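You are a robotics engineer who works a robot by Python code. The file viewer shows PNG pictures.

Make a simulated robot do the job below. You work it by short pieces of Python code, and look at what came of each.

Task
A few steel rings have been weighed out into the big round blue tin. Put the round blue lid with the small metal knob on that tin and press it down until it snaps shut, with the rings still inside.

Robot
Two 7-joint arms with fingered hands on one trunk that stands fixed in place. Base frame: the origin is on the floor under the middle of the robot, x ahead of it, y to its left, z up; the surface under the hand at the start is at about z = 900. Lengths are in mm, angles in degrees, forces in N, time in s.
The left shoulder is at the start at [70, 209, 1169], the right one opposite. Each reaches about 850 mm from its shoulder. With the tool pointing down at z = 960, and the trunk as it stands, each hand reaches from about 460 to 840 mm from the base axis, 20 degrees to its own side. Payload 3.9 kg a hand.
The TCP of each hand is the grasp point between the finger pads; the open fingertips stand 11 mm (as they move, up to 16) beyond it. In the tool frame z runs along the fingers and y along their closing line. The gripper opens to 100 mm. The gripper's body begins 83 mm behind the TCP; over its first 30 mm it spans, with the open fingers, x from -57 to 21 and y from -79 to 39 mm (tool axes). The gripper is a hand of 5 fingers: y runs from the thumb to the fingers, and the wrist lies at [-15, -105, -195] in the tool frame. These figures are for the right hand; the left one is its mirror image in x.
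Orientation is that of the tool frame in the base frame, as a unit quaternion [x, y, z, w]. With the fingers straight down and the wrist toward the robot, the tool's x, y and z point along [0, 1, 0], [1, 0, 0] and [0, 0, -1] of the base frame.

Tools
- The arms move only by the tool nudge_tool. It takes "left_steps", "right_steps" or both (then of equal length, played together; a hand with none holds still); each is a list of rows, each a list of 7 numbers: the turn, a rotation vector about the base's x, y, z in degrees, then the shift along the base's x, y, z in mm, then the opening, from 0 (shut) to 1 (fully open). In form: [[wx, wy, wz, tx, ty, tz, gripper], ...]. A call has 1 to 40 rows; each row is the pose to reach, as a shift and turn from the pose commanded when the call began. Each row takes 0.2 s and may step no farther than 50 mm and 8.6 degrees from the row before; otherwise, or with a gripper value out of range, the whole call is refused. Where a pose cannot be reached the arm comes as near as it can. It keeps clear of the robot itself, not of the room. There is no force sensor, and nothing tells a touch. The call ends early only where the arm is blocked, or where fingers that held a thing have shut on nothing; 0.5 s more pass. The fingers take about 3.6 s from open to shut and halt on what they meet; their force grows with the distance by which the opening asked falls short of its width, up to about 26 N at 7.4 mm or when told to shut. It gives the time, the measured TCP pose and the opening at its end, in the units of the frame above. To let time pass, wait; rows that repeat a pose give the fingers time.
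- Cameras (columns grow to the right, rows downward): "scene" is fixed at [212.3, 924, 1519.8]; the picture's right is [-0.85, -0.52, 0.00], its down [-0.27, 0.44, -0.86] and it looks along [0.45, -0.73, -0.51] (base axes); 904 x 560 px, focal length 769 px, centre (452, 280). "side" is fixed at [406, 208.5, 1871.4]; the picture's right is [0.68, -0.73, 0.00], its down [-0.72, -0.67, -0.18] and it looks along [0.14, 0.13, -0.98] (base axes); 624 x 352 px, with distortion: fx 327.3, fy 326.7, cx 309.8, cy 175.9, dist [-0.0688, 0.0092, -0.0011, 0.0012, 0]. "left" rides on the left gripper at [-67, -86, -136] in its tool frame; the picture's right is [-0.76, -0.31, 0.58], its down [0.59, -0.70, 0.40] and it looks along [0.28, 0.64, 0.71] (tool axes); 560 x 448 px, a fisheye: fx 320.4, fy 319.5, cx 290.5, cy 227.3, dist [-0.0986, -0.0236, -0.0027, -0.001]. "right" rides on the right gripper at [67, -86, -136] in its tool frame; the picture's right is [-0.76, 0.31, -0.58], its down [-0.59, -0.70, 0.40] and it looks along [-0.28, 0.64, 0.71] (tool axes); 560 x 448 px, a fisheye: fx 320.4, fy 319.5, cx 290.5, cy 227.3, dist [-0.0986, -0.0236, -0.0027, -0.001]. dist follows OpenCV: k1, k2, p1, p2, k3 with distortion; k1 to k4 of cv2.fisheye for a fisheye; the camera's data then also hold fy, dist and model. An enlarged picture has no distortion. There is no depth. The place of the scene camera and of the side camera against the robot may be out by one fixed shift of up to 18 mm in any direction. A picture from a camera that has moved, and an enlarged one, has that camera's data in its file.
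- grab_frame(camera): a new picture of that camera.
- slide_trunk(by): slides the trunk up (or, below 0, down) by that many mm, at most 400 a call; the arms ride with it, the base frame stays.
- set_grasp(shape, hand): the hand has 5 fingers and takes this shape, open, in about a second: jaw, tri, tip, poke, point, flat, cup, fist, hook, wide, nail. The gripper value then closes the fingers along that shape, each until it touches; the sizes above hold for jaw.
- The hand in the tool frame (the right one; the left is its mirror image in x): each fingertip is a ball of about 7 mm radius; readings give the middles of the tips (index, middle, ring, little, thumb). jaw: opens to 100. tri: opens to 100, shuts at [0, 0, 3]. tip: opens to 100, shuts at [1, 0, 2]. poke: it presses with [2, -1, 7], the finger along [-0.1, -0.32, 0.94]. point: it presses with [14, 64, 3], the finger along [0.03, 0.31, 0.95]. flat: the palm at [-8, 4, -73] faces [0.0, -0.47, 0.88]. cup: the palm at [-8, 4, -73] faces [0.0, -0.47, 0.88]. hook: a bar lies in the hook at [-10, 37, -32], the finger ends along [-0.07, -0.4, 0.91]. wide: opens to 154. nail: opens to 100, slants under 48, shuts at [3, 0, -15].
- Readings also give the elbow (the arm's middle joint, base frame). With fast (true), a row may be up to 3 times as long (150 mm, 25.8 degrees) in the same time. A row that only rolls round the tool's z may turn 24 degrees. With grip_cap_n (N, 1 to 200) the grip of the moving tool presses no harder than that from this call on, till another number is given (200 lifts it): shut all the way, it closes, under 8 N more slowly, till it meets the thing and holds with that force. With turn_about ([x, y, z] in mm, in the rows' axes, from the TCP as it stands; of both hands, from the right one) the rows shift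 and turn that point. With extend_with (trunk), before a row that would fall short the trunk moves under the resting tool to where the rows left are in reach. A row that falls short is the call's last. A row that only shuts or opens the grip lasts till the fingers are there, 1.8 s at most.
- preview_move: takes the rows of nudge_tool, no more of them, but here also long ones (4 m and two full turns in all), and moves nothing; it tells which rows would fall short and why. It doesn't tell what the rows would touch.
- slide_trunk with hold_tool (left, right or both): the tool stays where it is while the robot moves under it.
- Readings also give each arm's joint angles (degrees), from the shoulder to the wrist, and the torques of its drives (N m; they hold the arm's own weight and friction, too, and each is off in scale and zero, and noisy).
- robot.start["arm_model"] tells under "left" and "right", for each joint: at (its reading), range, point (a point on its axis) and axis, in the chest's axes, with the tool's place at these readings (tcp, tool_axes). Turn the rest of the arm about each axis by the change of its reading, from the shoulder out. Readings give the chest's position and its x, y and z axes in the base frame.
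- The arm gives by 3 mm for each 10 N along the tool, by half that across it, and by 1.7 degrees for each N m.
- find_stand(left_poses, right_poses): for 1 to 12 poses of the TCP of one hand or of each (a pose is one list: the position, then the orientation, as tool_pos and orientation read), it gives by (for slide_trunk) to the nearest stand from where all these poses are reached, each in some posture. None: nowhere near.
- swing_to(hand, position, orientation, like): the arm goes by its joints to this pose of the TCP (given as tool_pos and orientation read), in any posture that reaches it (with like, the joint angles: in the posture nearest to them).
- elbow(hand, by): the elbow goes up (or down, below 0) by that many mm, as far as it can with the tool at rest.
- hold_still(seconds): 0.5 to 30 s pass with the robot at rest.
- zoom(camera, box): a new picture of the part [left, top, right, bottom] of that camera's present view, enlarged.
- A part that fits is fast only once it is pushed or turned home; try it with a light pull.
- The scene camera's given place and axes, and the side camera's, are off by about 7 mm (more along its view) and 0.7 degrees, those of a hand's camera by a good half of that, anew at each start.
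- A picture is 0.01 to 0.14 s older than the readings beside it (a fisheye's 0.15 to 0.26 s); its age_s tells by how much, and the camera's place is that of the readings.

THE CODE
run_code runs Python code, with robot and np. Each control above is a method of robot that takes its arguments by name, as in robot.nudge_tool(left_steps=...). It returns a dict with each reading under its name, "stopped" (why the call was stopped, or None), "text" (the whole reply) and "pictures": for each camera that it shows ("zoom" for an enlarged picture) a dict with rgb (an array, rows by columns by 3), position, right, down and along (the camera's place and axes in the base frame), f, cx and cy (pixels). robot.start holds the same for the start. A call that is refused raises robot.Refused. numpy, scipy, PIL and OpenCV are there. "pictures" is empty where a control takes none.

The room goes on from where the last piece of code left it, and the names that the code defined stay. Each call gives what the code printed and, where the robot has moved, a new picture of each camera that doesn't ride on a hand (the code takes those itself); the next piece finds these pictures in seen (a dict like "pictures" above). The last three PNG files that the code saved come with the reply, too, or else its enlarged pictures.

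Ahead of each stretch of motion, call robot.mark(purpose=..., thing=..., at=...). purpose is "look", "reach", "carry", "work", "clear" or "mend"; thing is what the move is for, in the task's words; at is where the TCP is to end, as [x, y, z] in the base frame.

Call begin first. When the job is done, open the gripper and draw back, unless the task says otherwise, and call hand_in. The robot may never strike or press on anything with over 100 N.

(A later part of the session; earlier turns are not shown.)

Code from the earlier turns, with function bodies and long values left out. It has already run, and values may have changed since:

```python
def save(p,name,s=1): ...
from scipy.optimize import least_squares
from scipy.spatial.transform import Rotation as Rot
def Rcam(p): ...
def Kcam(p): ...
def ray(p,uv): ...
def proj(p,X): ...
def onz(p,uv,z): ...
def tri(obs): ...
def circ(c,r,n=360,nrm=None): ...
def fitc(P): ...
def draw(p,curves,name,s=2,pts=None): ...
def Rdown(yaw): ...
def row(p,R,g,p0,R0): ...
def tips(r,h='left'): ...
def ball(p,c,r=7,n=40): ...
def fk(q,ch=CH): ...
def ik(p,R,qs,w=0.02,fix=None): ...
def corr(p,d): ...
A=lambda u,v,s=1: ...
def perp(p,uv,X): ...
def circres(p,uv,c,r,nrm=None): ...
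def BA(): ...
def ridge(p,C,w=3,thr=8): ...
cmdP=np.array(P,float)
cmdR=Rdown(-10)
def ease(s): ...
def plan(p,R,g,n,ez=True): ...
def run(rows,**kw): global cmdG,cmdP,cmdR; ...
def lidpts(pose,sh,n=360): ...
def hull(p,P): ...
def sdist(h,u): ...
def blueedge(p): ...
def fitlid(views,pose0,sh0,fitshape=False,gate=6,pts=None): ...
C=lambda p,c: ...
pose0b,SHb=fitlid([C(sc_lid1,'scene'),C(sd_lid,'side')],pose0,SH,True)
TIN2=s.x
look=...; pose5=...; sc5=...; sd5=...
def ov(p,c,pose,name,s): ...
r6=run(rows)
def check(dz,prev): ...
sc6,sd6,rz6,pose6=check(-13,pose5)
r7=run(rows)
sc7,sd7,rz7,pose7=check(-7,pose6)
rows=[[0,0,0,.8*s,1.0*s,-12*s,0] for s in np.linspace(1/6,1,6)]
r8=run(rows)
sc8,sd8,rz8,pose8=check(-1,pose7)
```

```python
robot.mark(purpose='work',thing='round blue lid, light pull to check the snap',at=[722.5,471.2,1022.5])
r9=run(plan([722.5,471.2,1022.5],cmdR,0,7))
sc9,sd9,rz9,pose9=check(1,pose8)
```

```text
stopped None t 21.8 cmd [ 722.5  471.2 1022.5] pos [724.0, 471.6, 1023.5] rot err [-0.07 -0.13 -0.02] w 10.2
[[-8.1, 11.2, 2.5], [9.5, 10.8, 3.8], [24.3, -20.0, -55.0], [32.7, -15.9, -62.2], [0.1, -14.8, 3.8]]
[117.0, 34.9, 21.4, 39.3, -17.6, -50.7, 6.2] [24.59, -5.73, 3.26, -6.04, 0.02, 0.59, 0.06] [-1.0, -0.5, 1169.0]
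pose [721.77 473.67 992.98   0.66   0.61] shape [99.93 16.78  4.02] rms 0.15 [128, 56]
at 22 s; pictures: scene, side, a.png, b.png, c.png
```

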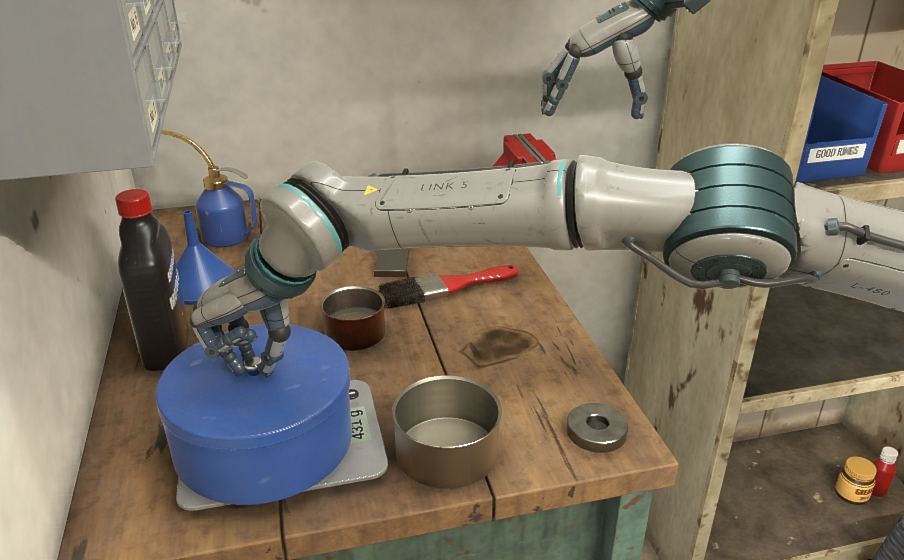

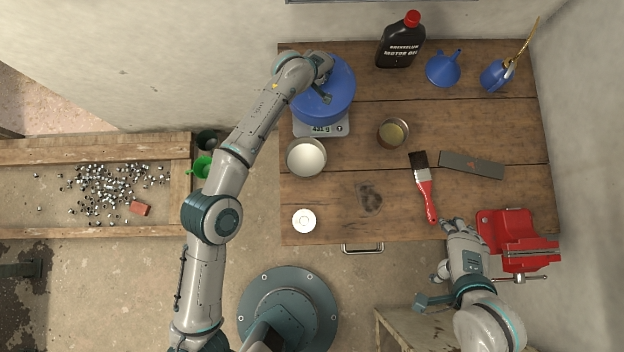

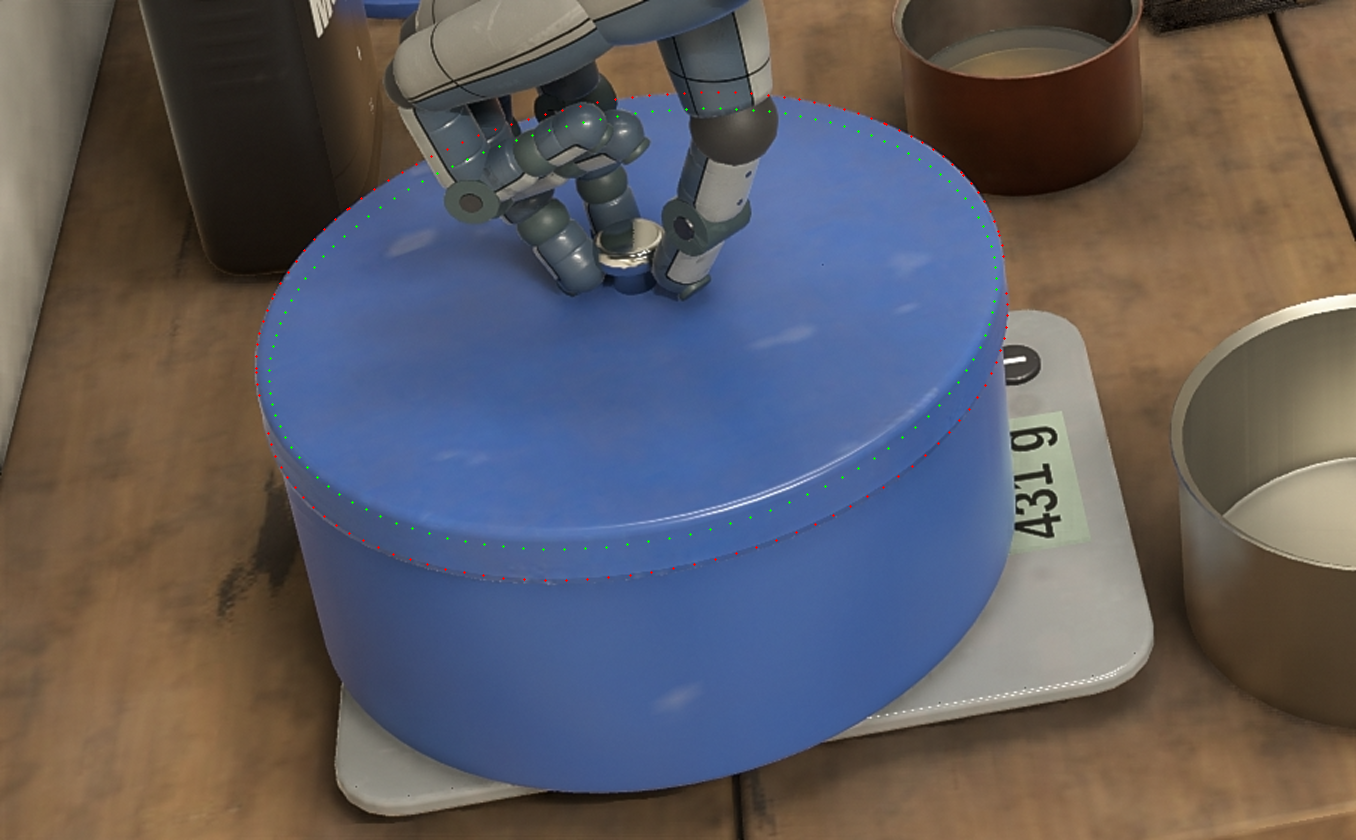

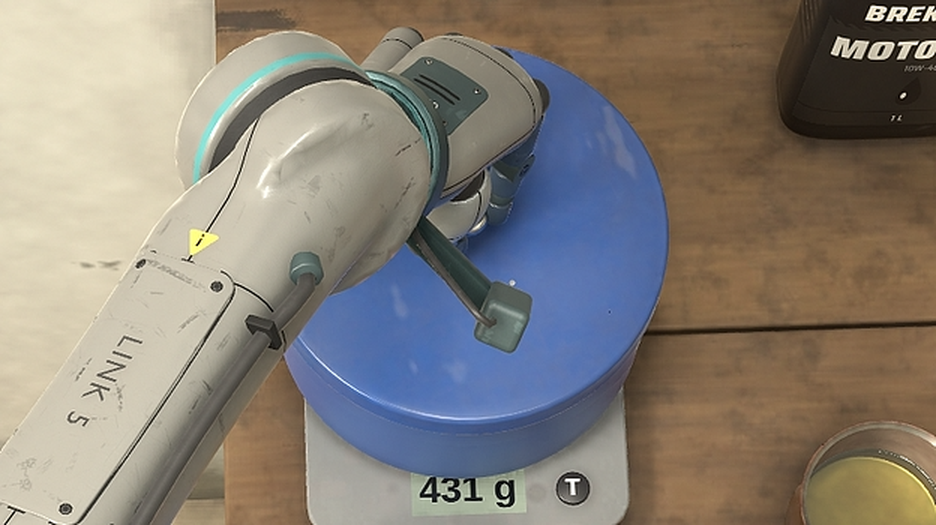

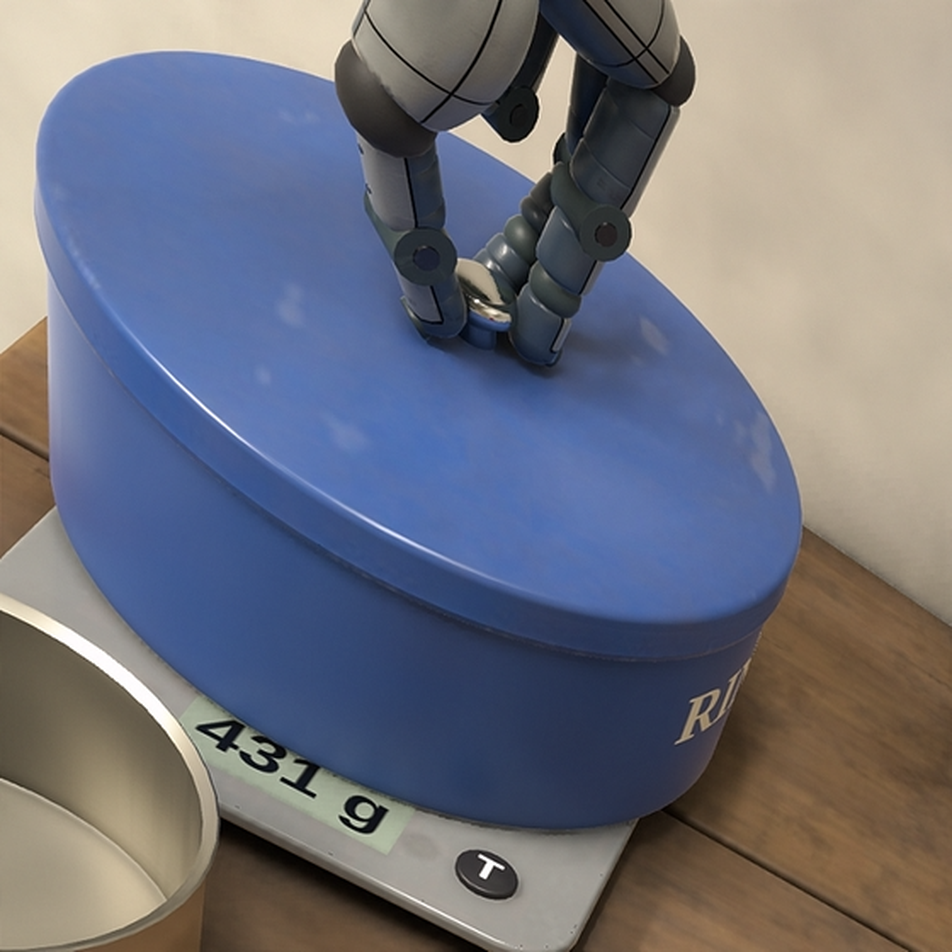

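```python
robot.mark(purpose='work',thing='round blue lid, lifted clear to be pressed home again',at=[722.5,471.5,1036])
r10=run(plan([722.4,471.6,1036],Rot.from_rotvec(np.radians([-.5,-.55,0]))*cmdR,0,4))
sc10,sd10,rz10,pose10=check(13,pose9)
def tinfit(views,c0):
    U0=[blueedge(p) for p in views];k=[((TIN2[:3]-p['position'])@p['along'])/p['f'] for p in views]
    def Pm(c): return np.vstack([circ([c[0],c[1],c[2]],97.7),circ([c[0],c[1],1002],97.7)])
    c=np.array(c0,float)
    for g in(3,1):
        U=[]
        for p,u,kk in zip(views,U0,k):
            u=u[np.abs(sdist(hull(p,Pm(c)),u))*kk<g]
            u=u[sdist(hull(p,np.vstack([circ([c[0],c[1],984],102),circ([c[0],c[1],1030],102)])),u)>0];U.append(u)
        s=least_squares(lambda x:np.concatenate([sdist(hull(p,Pm([x[0],x[1],c[2]])),u)*kk for p,u,kk in zip(views,U,k)]),c[:2],loss='soft_l1',f_scale=.3);c[:2]=s.x
    print('tin',c,s.fun.std().round(2),[len(u) for u in U]);return c
for a,b in((sc5,sd5),(sc6,sd6),(sc8,sd8),(sc9,sd9),(sc10,sd10)):tinfit([C(a,'scene'),C(b,'side')],[722,473.3,920])
```

```text
stopped None t 22.9 cmd [ 722.4  471.6 1036. ] pos [722.5, 471.2, 1034.7] rot err [ 0.04  0.3  -0.02] w 10.0
[[-8.1, 11.2, 2.5], [9.2, 10.8, 4.5], [24.3, -20.0, -55.0], [32.7, -15.9, -62.2], [0.3, -15.4, 2.2]]
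[118.2, 35.0, 21.4, 39.1, -17.0, -52.1, 6.6] [24.48, -6.94, 3.69, -6.18, 0.13, 0.5, 0.05] [-1.0, -0.3, 1169.0]
pose [ 721.96  472.15 1005.49   -2.01   -0.76] shape [99.93 16.78  4.02] rms 0.18 [129, 59]
tin [721.39 473.85 920.  ] 0.21 [139, 45]
tin [721.39 473.86 920.  ] 0.21 [139, 45]
tin [721.2  473.59 920.  ] 0.2 [140, 42]
tin [721.53 474.81 920.  ] 0.2 [139, 43]
tin [721.73 473.85 920.  ] 0.21 [139, 45]
at 23 s; pictures: scene, side, a.png, b.png, c.png
```

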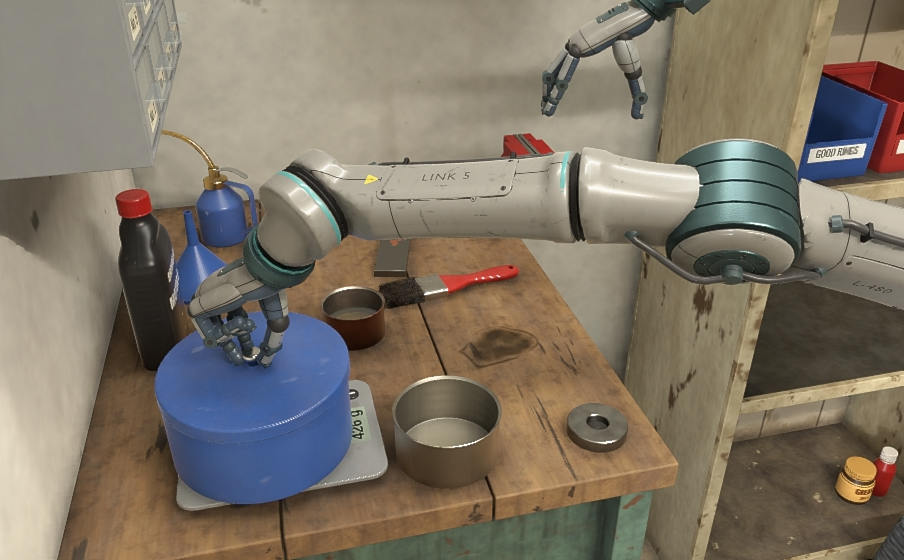

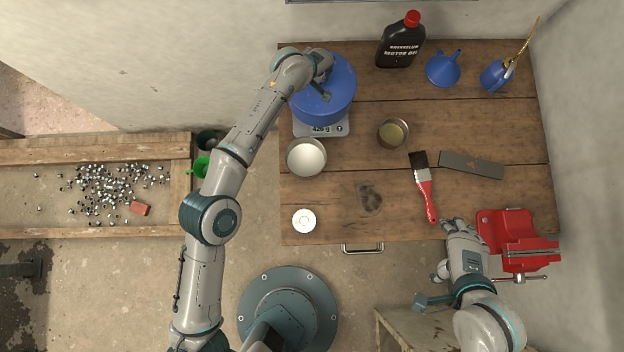

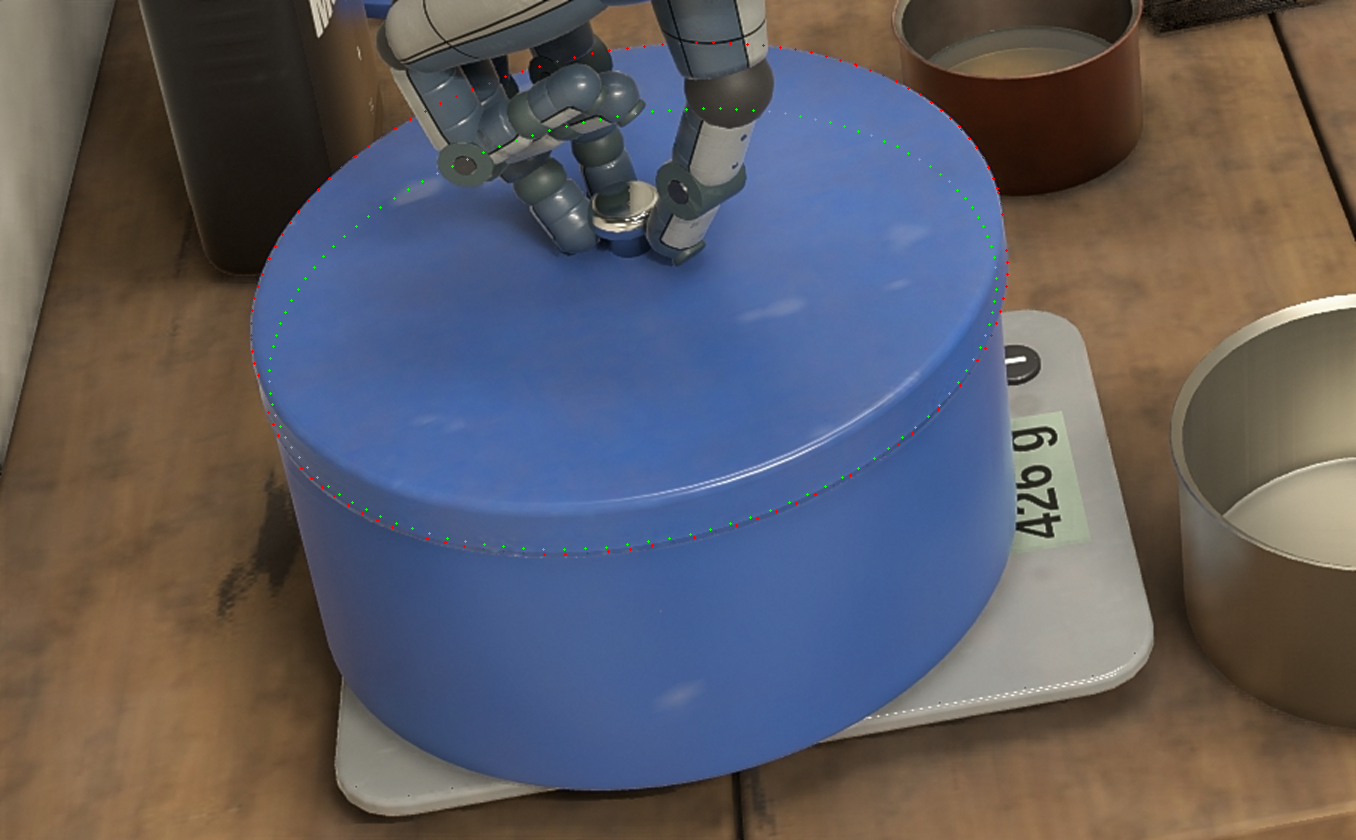

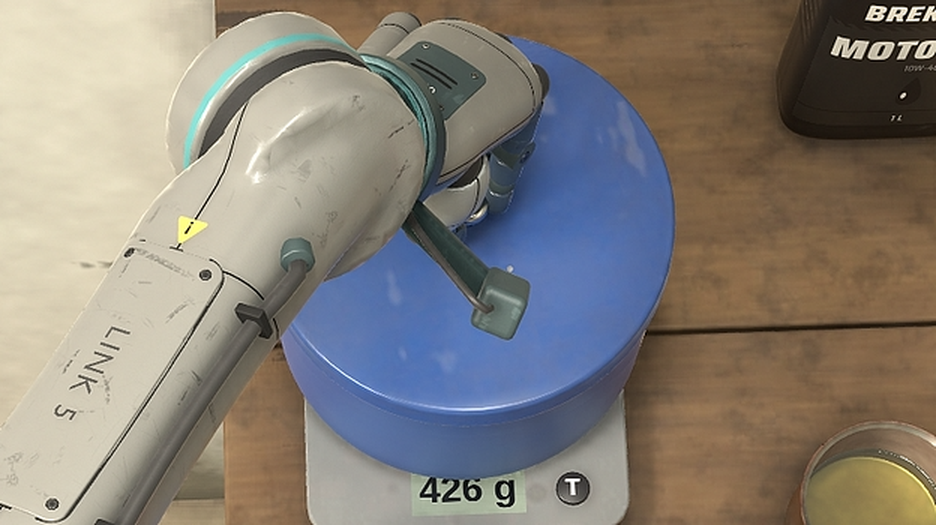

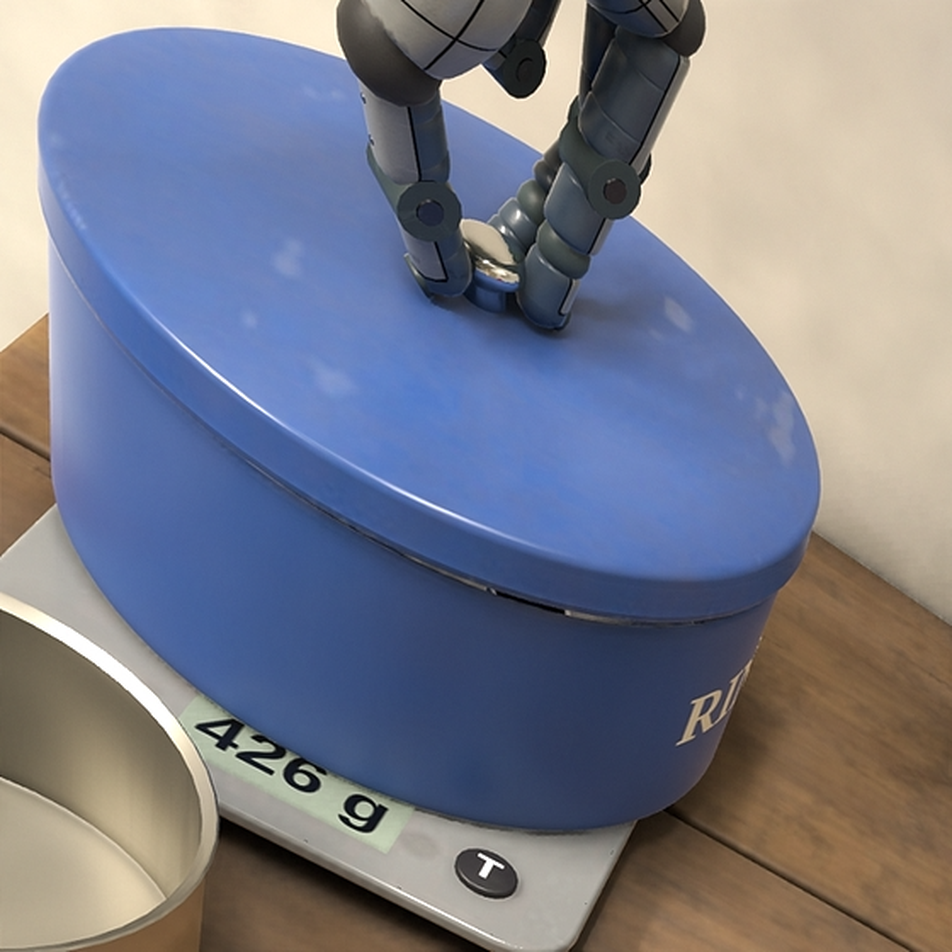

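```python
robot.mark(purpose='work',thing='round blue lid, lifted clear to be pressed home again',at=[722.7,472.6,1042])
r11=run(plan(cmdP+[.3,1.0,6],Rot.from_rotvec(np.radians([.5,.3,0]))*cmdR,0,3))
sc11,sd11,rz11,pose11=check(6,pose10)
t11=tinfit([C(sc11,'scene'),C(sd11,'side')],[722,473.3,920])
```

```text
stopped None t 23.8 cmd [ 722.7  472.6 1042. ] pos [722.8, 472.5, 1040.5] rot err [0.01 0.21 0.14] w 10.0
[[-8.1, 11.2, 2.5], [9.2, 10.8, 4.5], [24.3, -20.0, -55.0], [32.7, -15.9, -62.2], [0.3, -15.4, 2.2]]
[118.2, 34.6, 21.5, 37.9, -16.7, -53.5, 6.8] [23.83, -6.89, 3.69, -5.98, 0.11, 0.52, -0.04] [-1.0, -0.5, 1169.0]
pose [ 721.87  473.82 1011.25   -1.74   -0.73] shape [99.93 16.78  4.02] rms 0.22 [134, 60]
tin [721.72 473.83 920.  ] 0.21 [139, 47]
at 24 s; pictures: scene, side, a.png, b.png, c.png
```

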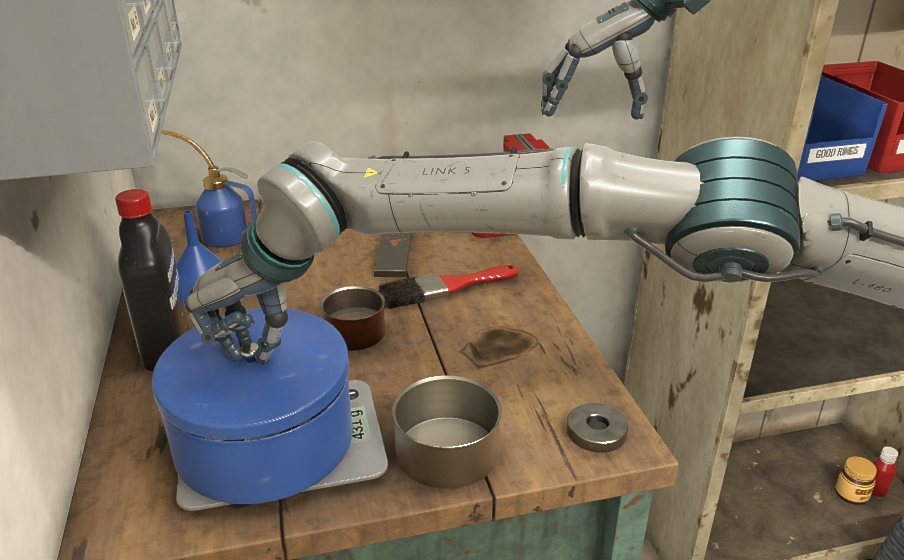

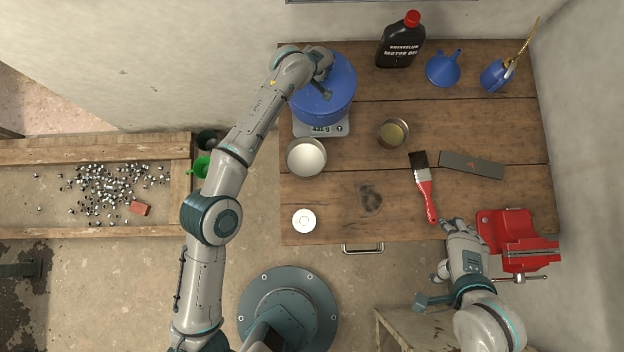

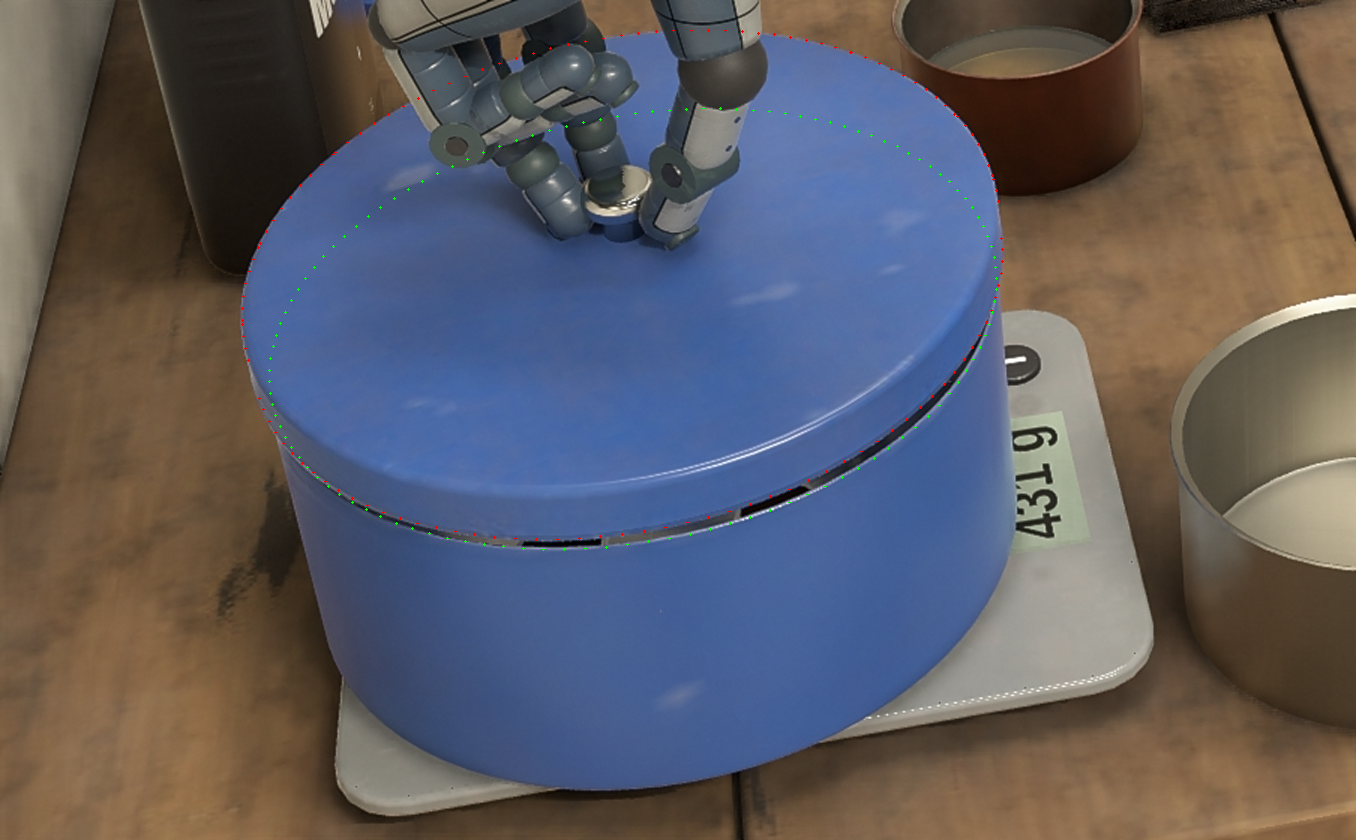

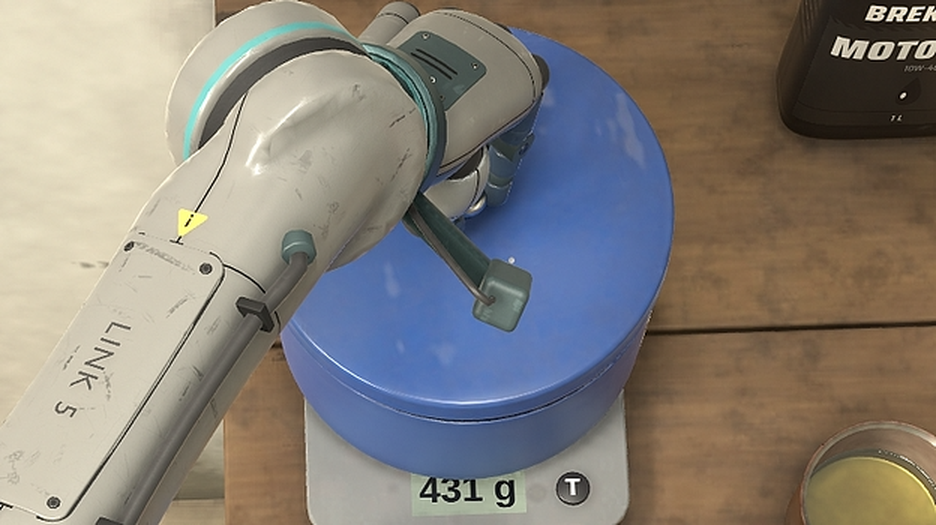

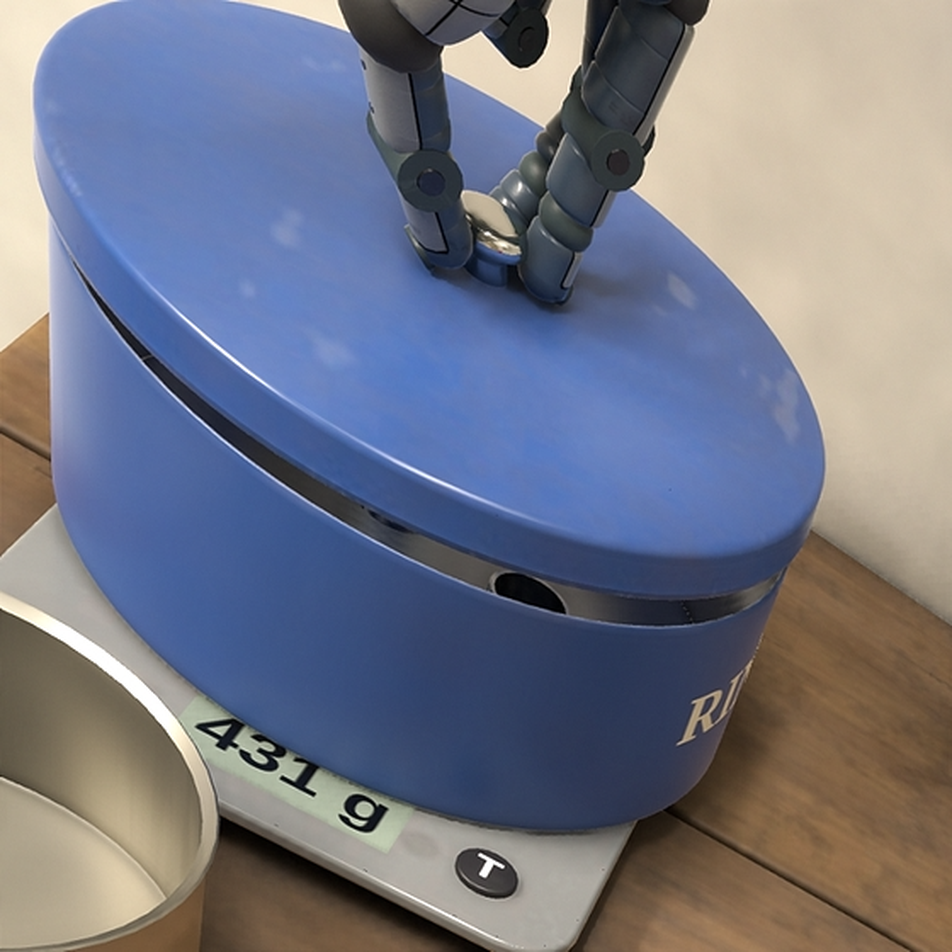

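```python
robot.mark(purpose='work',thing='round blue lid, set on the tin and pressed home',at=[723.4,470.9,1019])
rows=[[1.74*s,.73*s,0,.7*s,-1.7*s,z,0] for s,z in((.6,-1.5),(1,-4),(1,-7.5),(1,-11),(1,-14.5),(1,-18),(1,-21))]
r12=run(rows)
sc12,sd12,rz12,pose12=check(-20,pose11)
t12=tinfit([C(sc12,'scene'),C(sd12,'side')],[722,473.3,920])
```

```text
stopped None t 25.6 cmd [ 723.4  470.9 1021. ] pos [724.3, 471.1, 1020.8] rot err [-0.07  0.03  0.06] w 12.3
[[-8.5, 12.1, 3.2], [8.3, 13.3, 3.7], [24.3, -20.0, -55.0], [32.7, -15.9, -62.2], [1.0, -13.5, 2.1]]
[117.3, 33.9, 19.7, 39.8, -18.4, -50.0, 6.9] [24.98, -5.55, 3.37, -5.77, -0.08, 0.73, -0.01] [-1.2, -0.5, 1169.0]
pose [723.13 473.19 990.69   0.09   0.81] shape [99.93 16.78  4.02] rms 0.17 [126, 58]
tin [722.22 473.69 920.  ] 0.19 [139, 40]
at 26 s; pictures: scene, side, a.png, b.png, c.png
```

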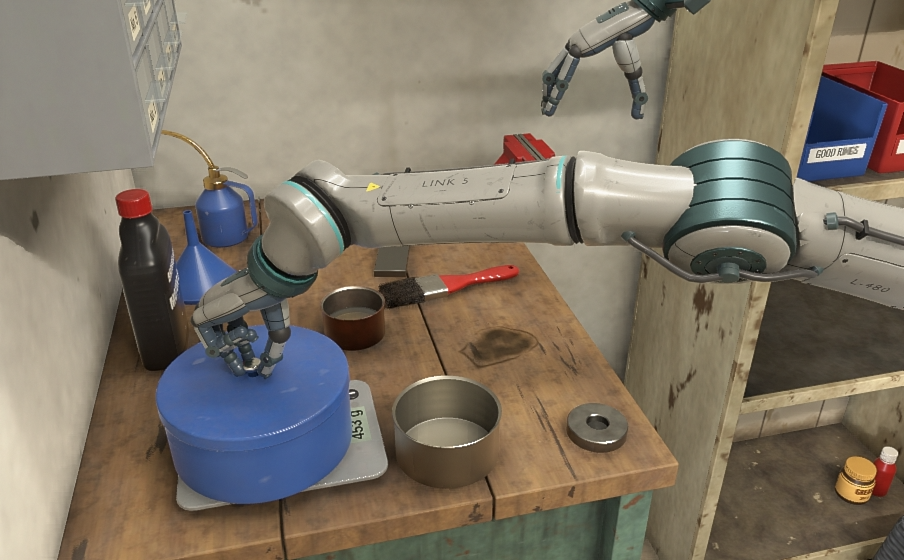

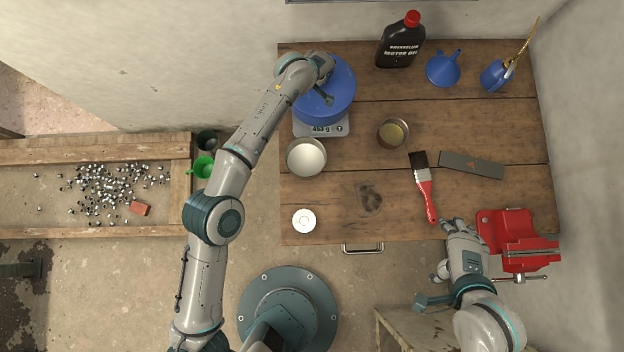

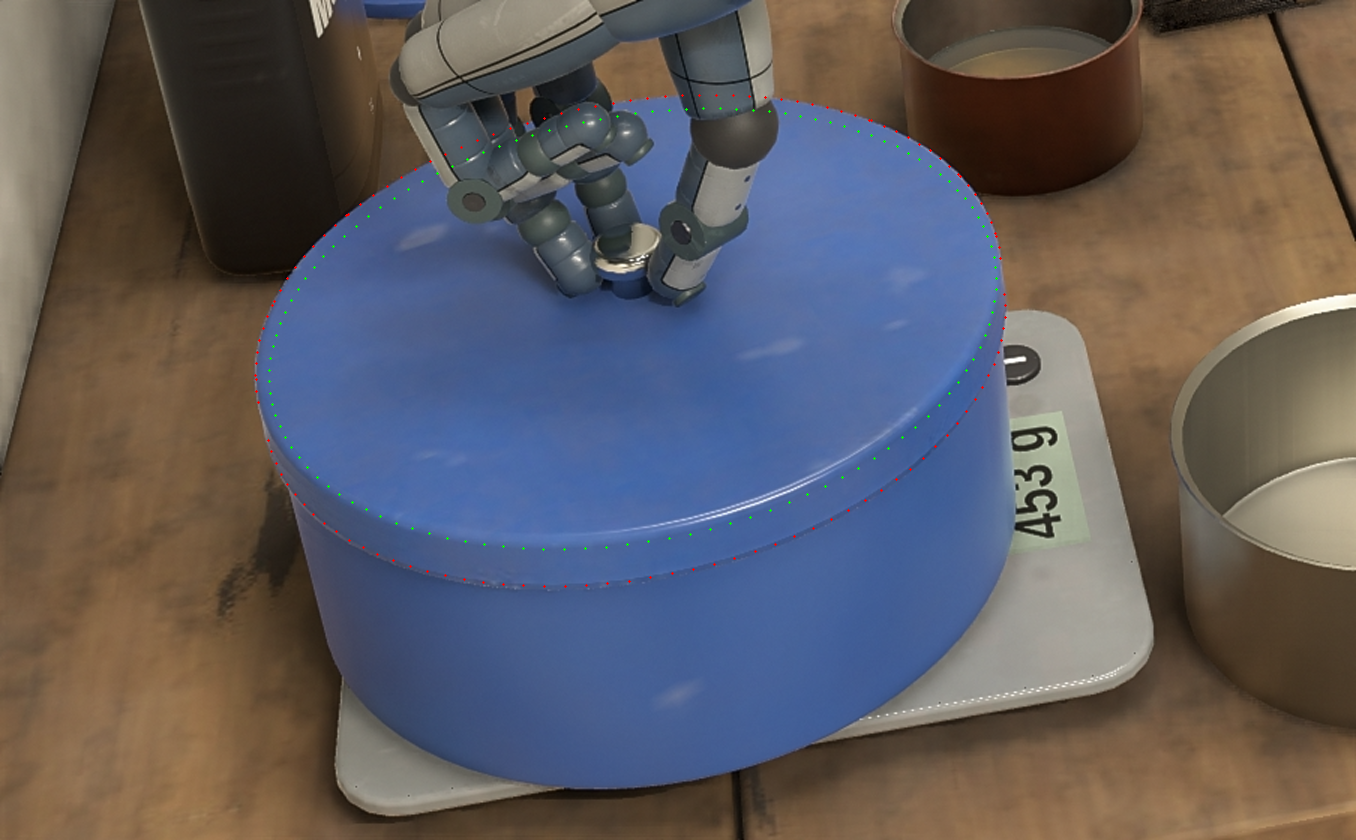

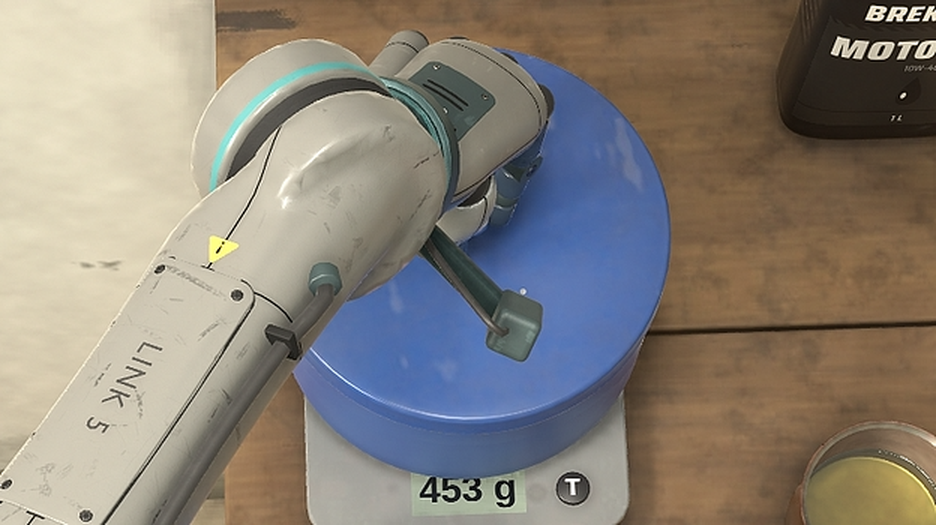

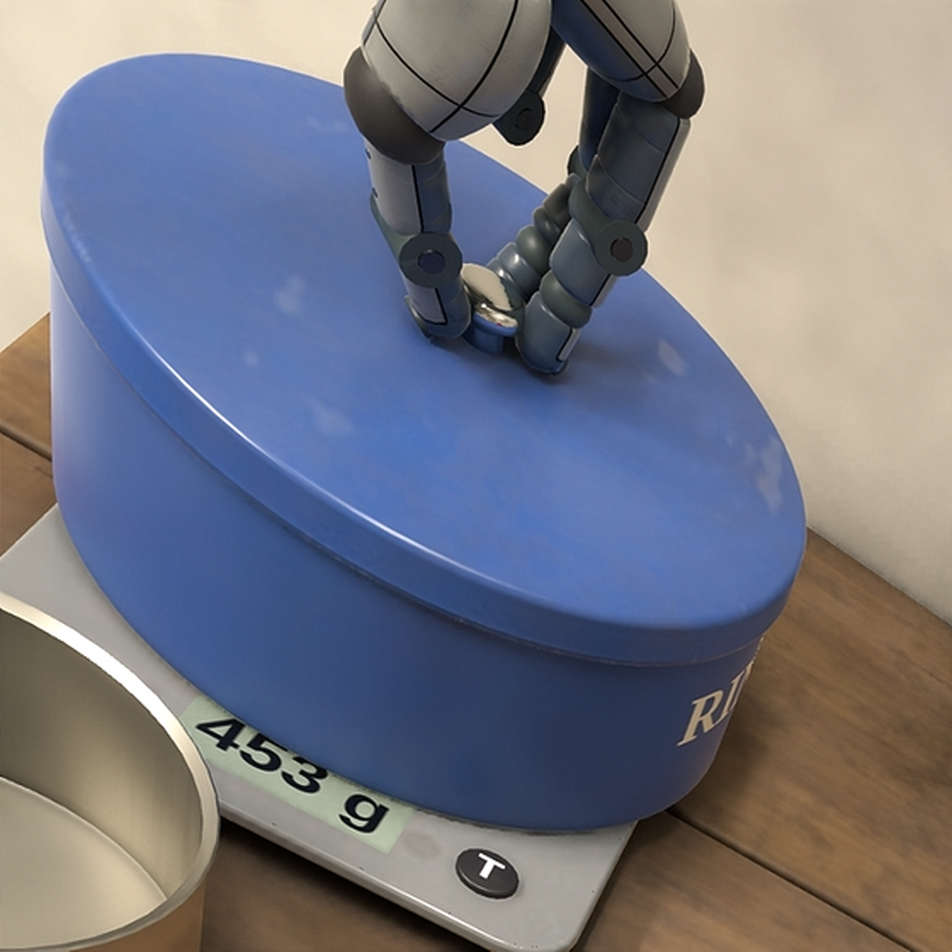

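```python
def force(r,rref):
    q=np.array(r['left_joint angles']);J=np.array([(fk(q+np.eye(7)[i]*.01)[0]-fk(q)[0])/np.radians(.01)/1000 for i in range(7)])
    dt=np.array(r['left_joint torques'])-np.array(rref['left_joint torques']);w=1/np.array([1,1,.5,.5,.1,.15,.1])
    return np.linalg.lstsq(J*w[:,None],dt*w,rcond=None)[0]
print(force(r7,r6),force(r8,r6))
robot.mark(purpose='work',thing='round blue lid, pressed home',at=[723.4,470.9,1017])
base12=cmdP.copy()
rows=[[0,-.4*min(1,3*s),0,1.5*s,2.0*s,-31*s,0] for s in np.linspace(.1,1,10)]
r13=run(rows);print(force(r13,r12))
sc13,sd13,rz13,pose13=check(-3,pose12)
```

```text
[-0.62 -2.02 -9.11] [  4.3    0.86 -25.94]
stopped None t 27.8 cmd [724.9 472.9 990. ] pos [722.2, 470.8, 1017.6] rot err [ 0.06 -1.03  0.27] w 14.4
[[-8.0, 12.2, 3.0], [8.4, 13.4, 2.3], [24.3, -20.0, -55.0], [32.7, -15.9, -62.2], [1.1, -14.5, 1.5]]
[115.2, 34.9, 23.2, 38.9, -21.8, -48.6, 7.2] [-5.34, -2.23, -2.59, 5.31, -0.01, -2.03, -0.16] [-5.4, -5.1, 1170.1]
[  6.96  -0.93 -40.16]
pose [723.11 473.07 988.77   0.14   0.17] shape [99.93 16.78  4.02] rms 0.19 [126, 61]
at 28 s; pictures: scene, side, a.png, b.png, c.png
```

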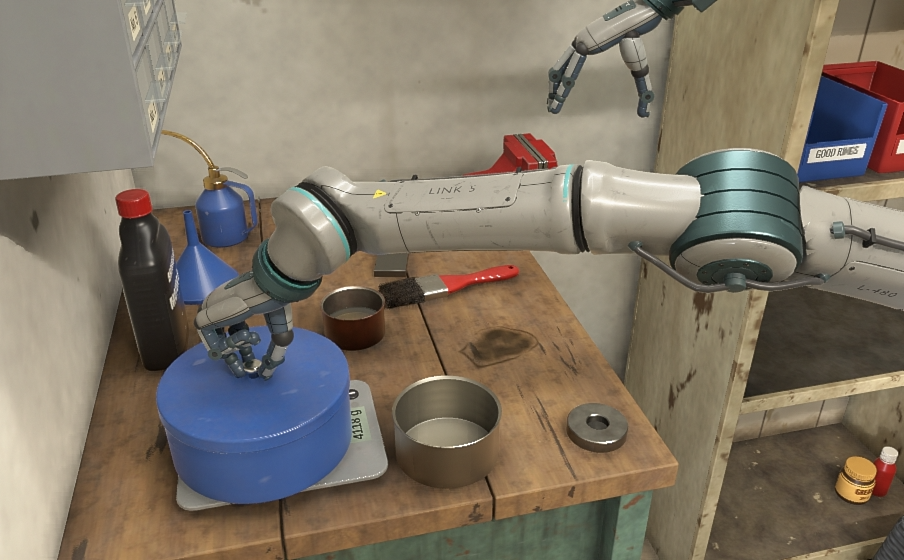

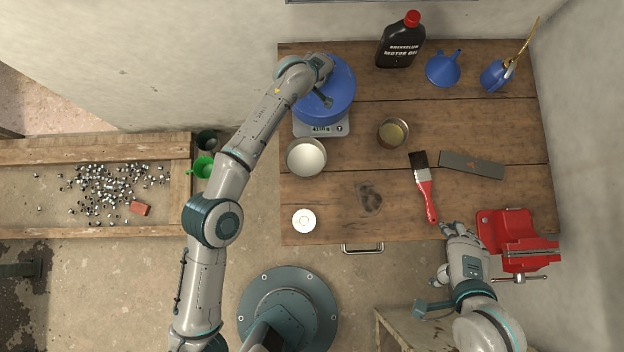

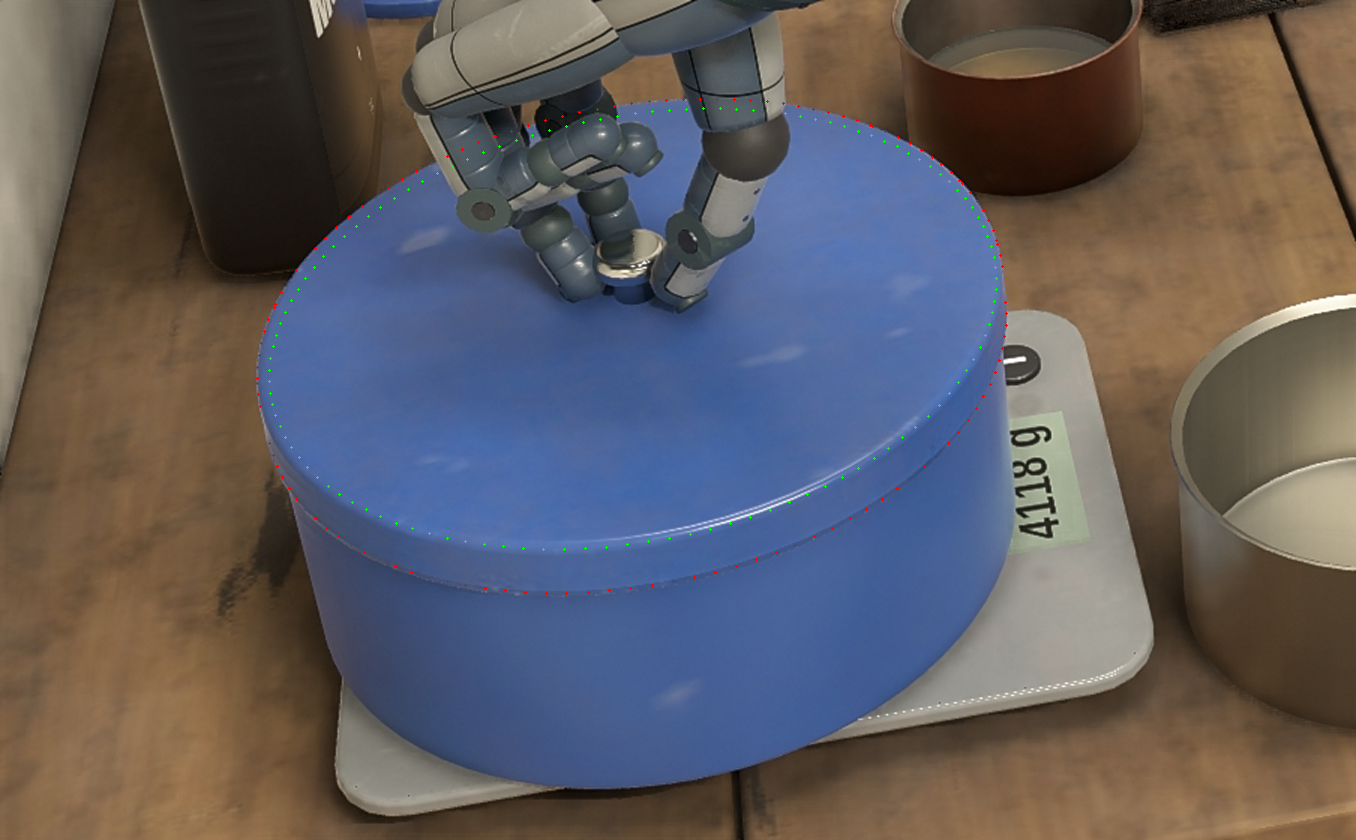

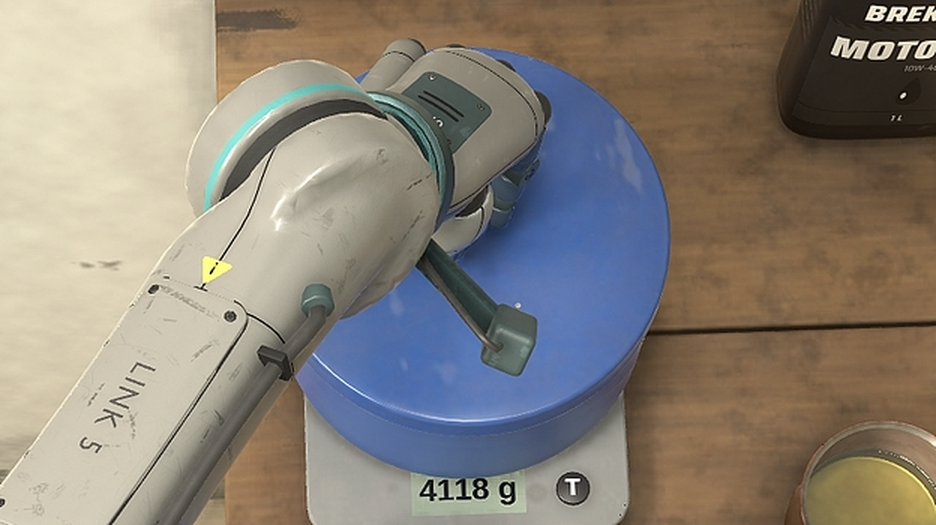

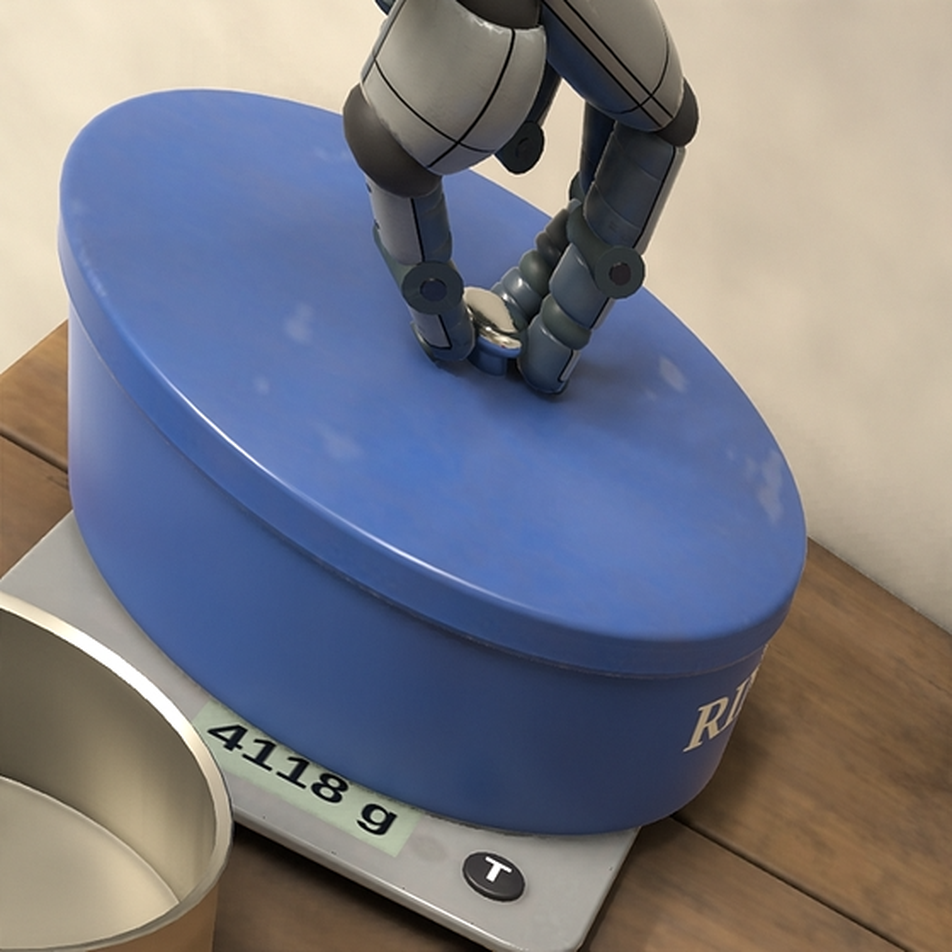

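```python
rows=[[0,0,0,0,.3*s,-5.5*s,0] for s in (1/3,2/3,1)]
r14=run(rows);print(force(r14,r12))
sc14,sd14,rz14,pose14=check(-1,pose13)
t14=tinfit([C(sc14,'scene'),C(sd14,'side')],[722,473.3,920])
```

```text
stopped None t 28.4 cmd [724.9 473.2 984.5] pos [722.2, 470.7, 1017.4] rot err [ 0.16 -1.26  0.2 ] w 14.5
[[-8.0, 12.2, 3.0], [8.4, 13.4, 2.3], [24.3, -20.0, -55.0], [32.7, -15.9, -62.2], [1.1, -14.5, 1.5]]
[115.0, 34.9, 23.2, 38.8, -21.7, -48.3, 7.1] [-10.63, -1.07, -4.17, 7.64, -0.17, -2.42, -0.22] [-7.0, -3.3, 1169.8]
[  9.57   0.04 -48.67]
pose [723.13 473.06 988.75   0.15   0.16] shape [99.93 16.78  4.02] rms 0.2 [129, 61]
tin [722.46 473.73 920.  ] 0.19 [140, 38]
at 28 s; pictures: scene, side, a.png, b.png, c.png
```

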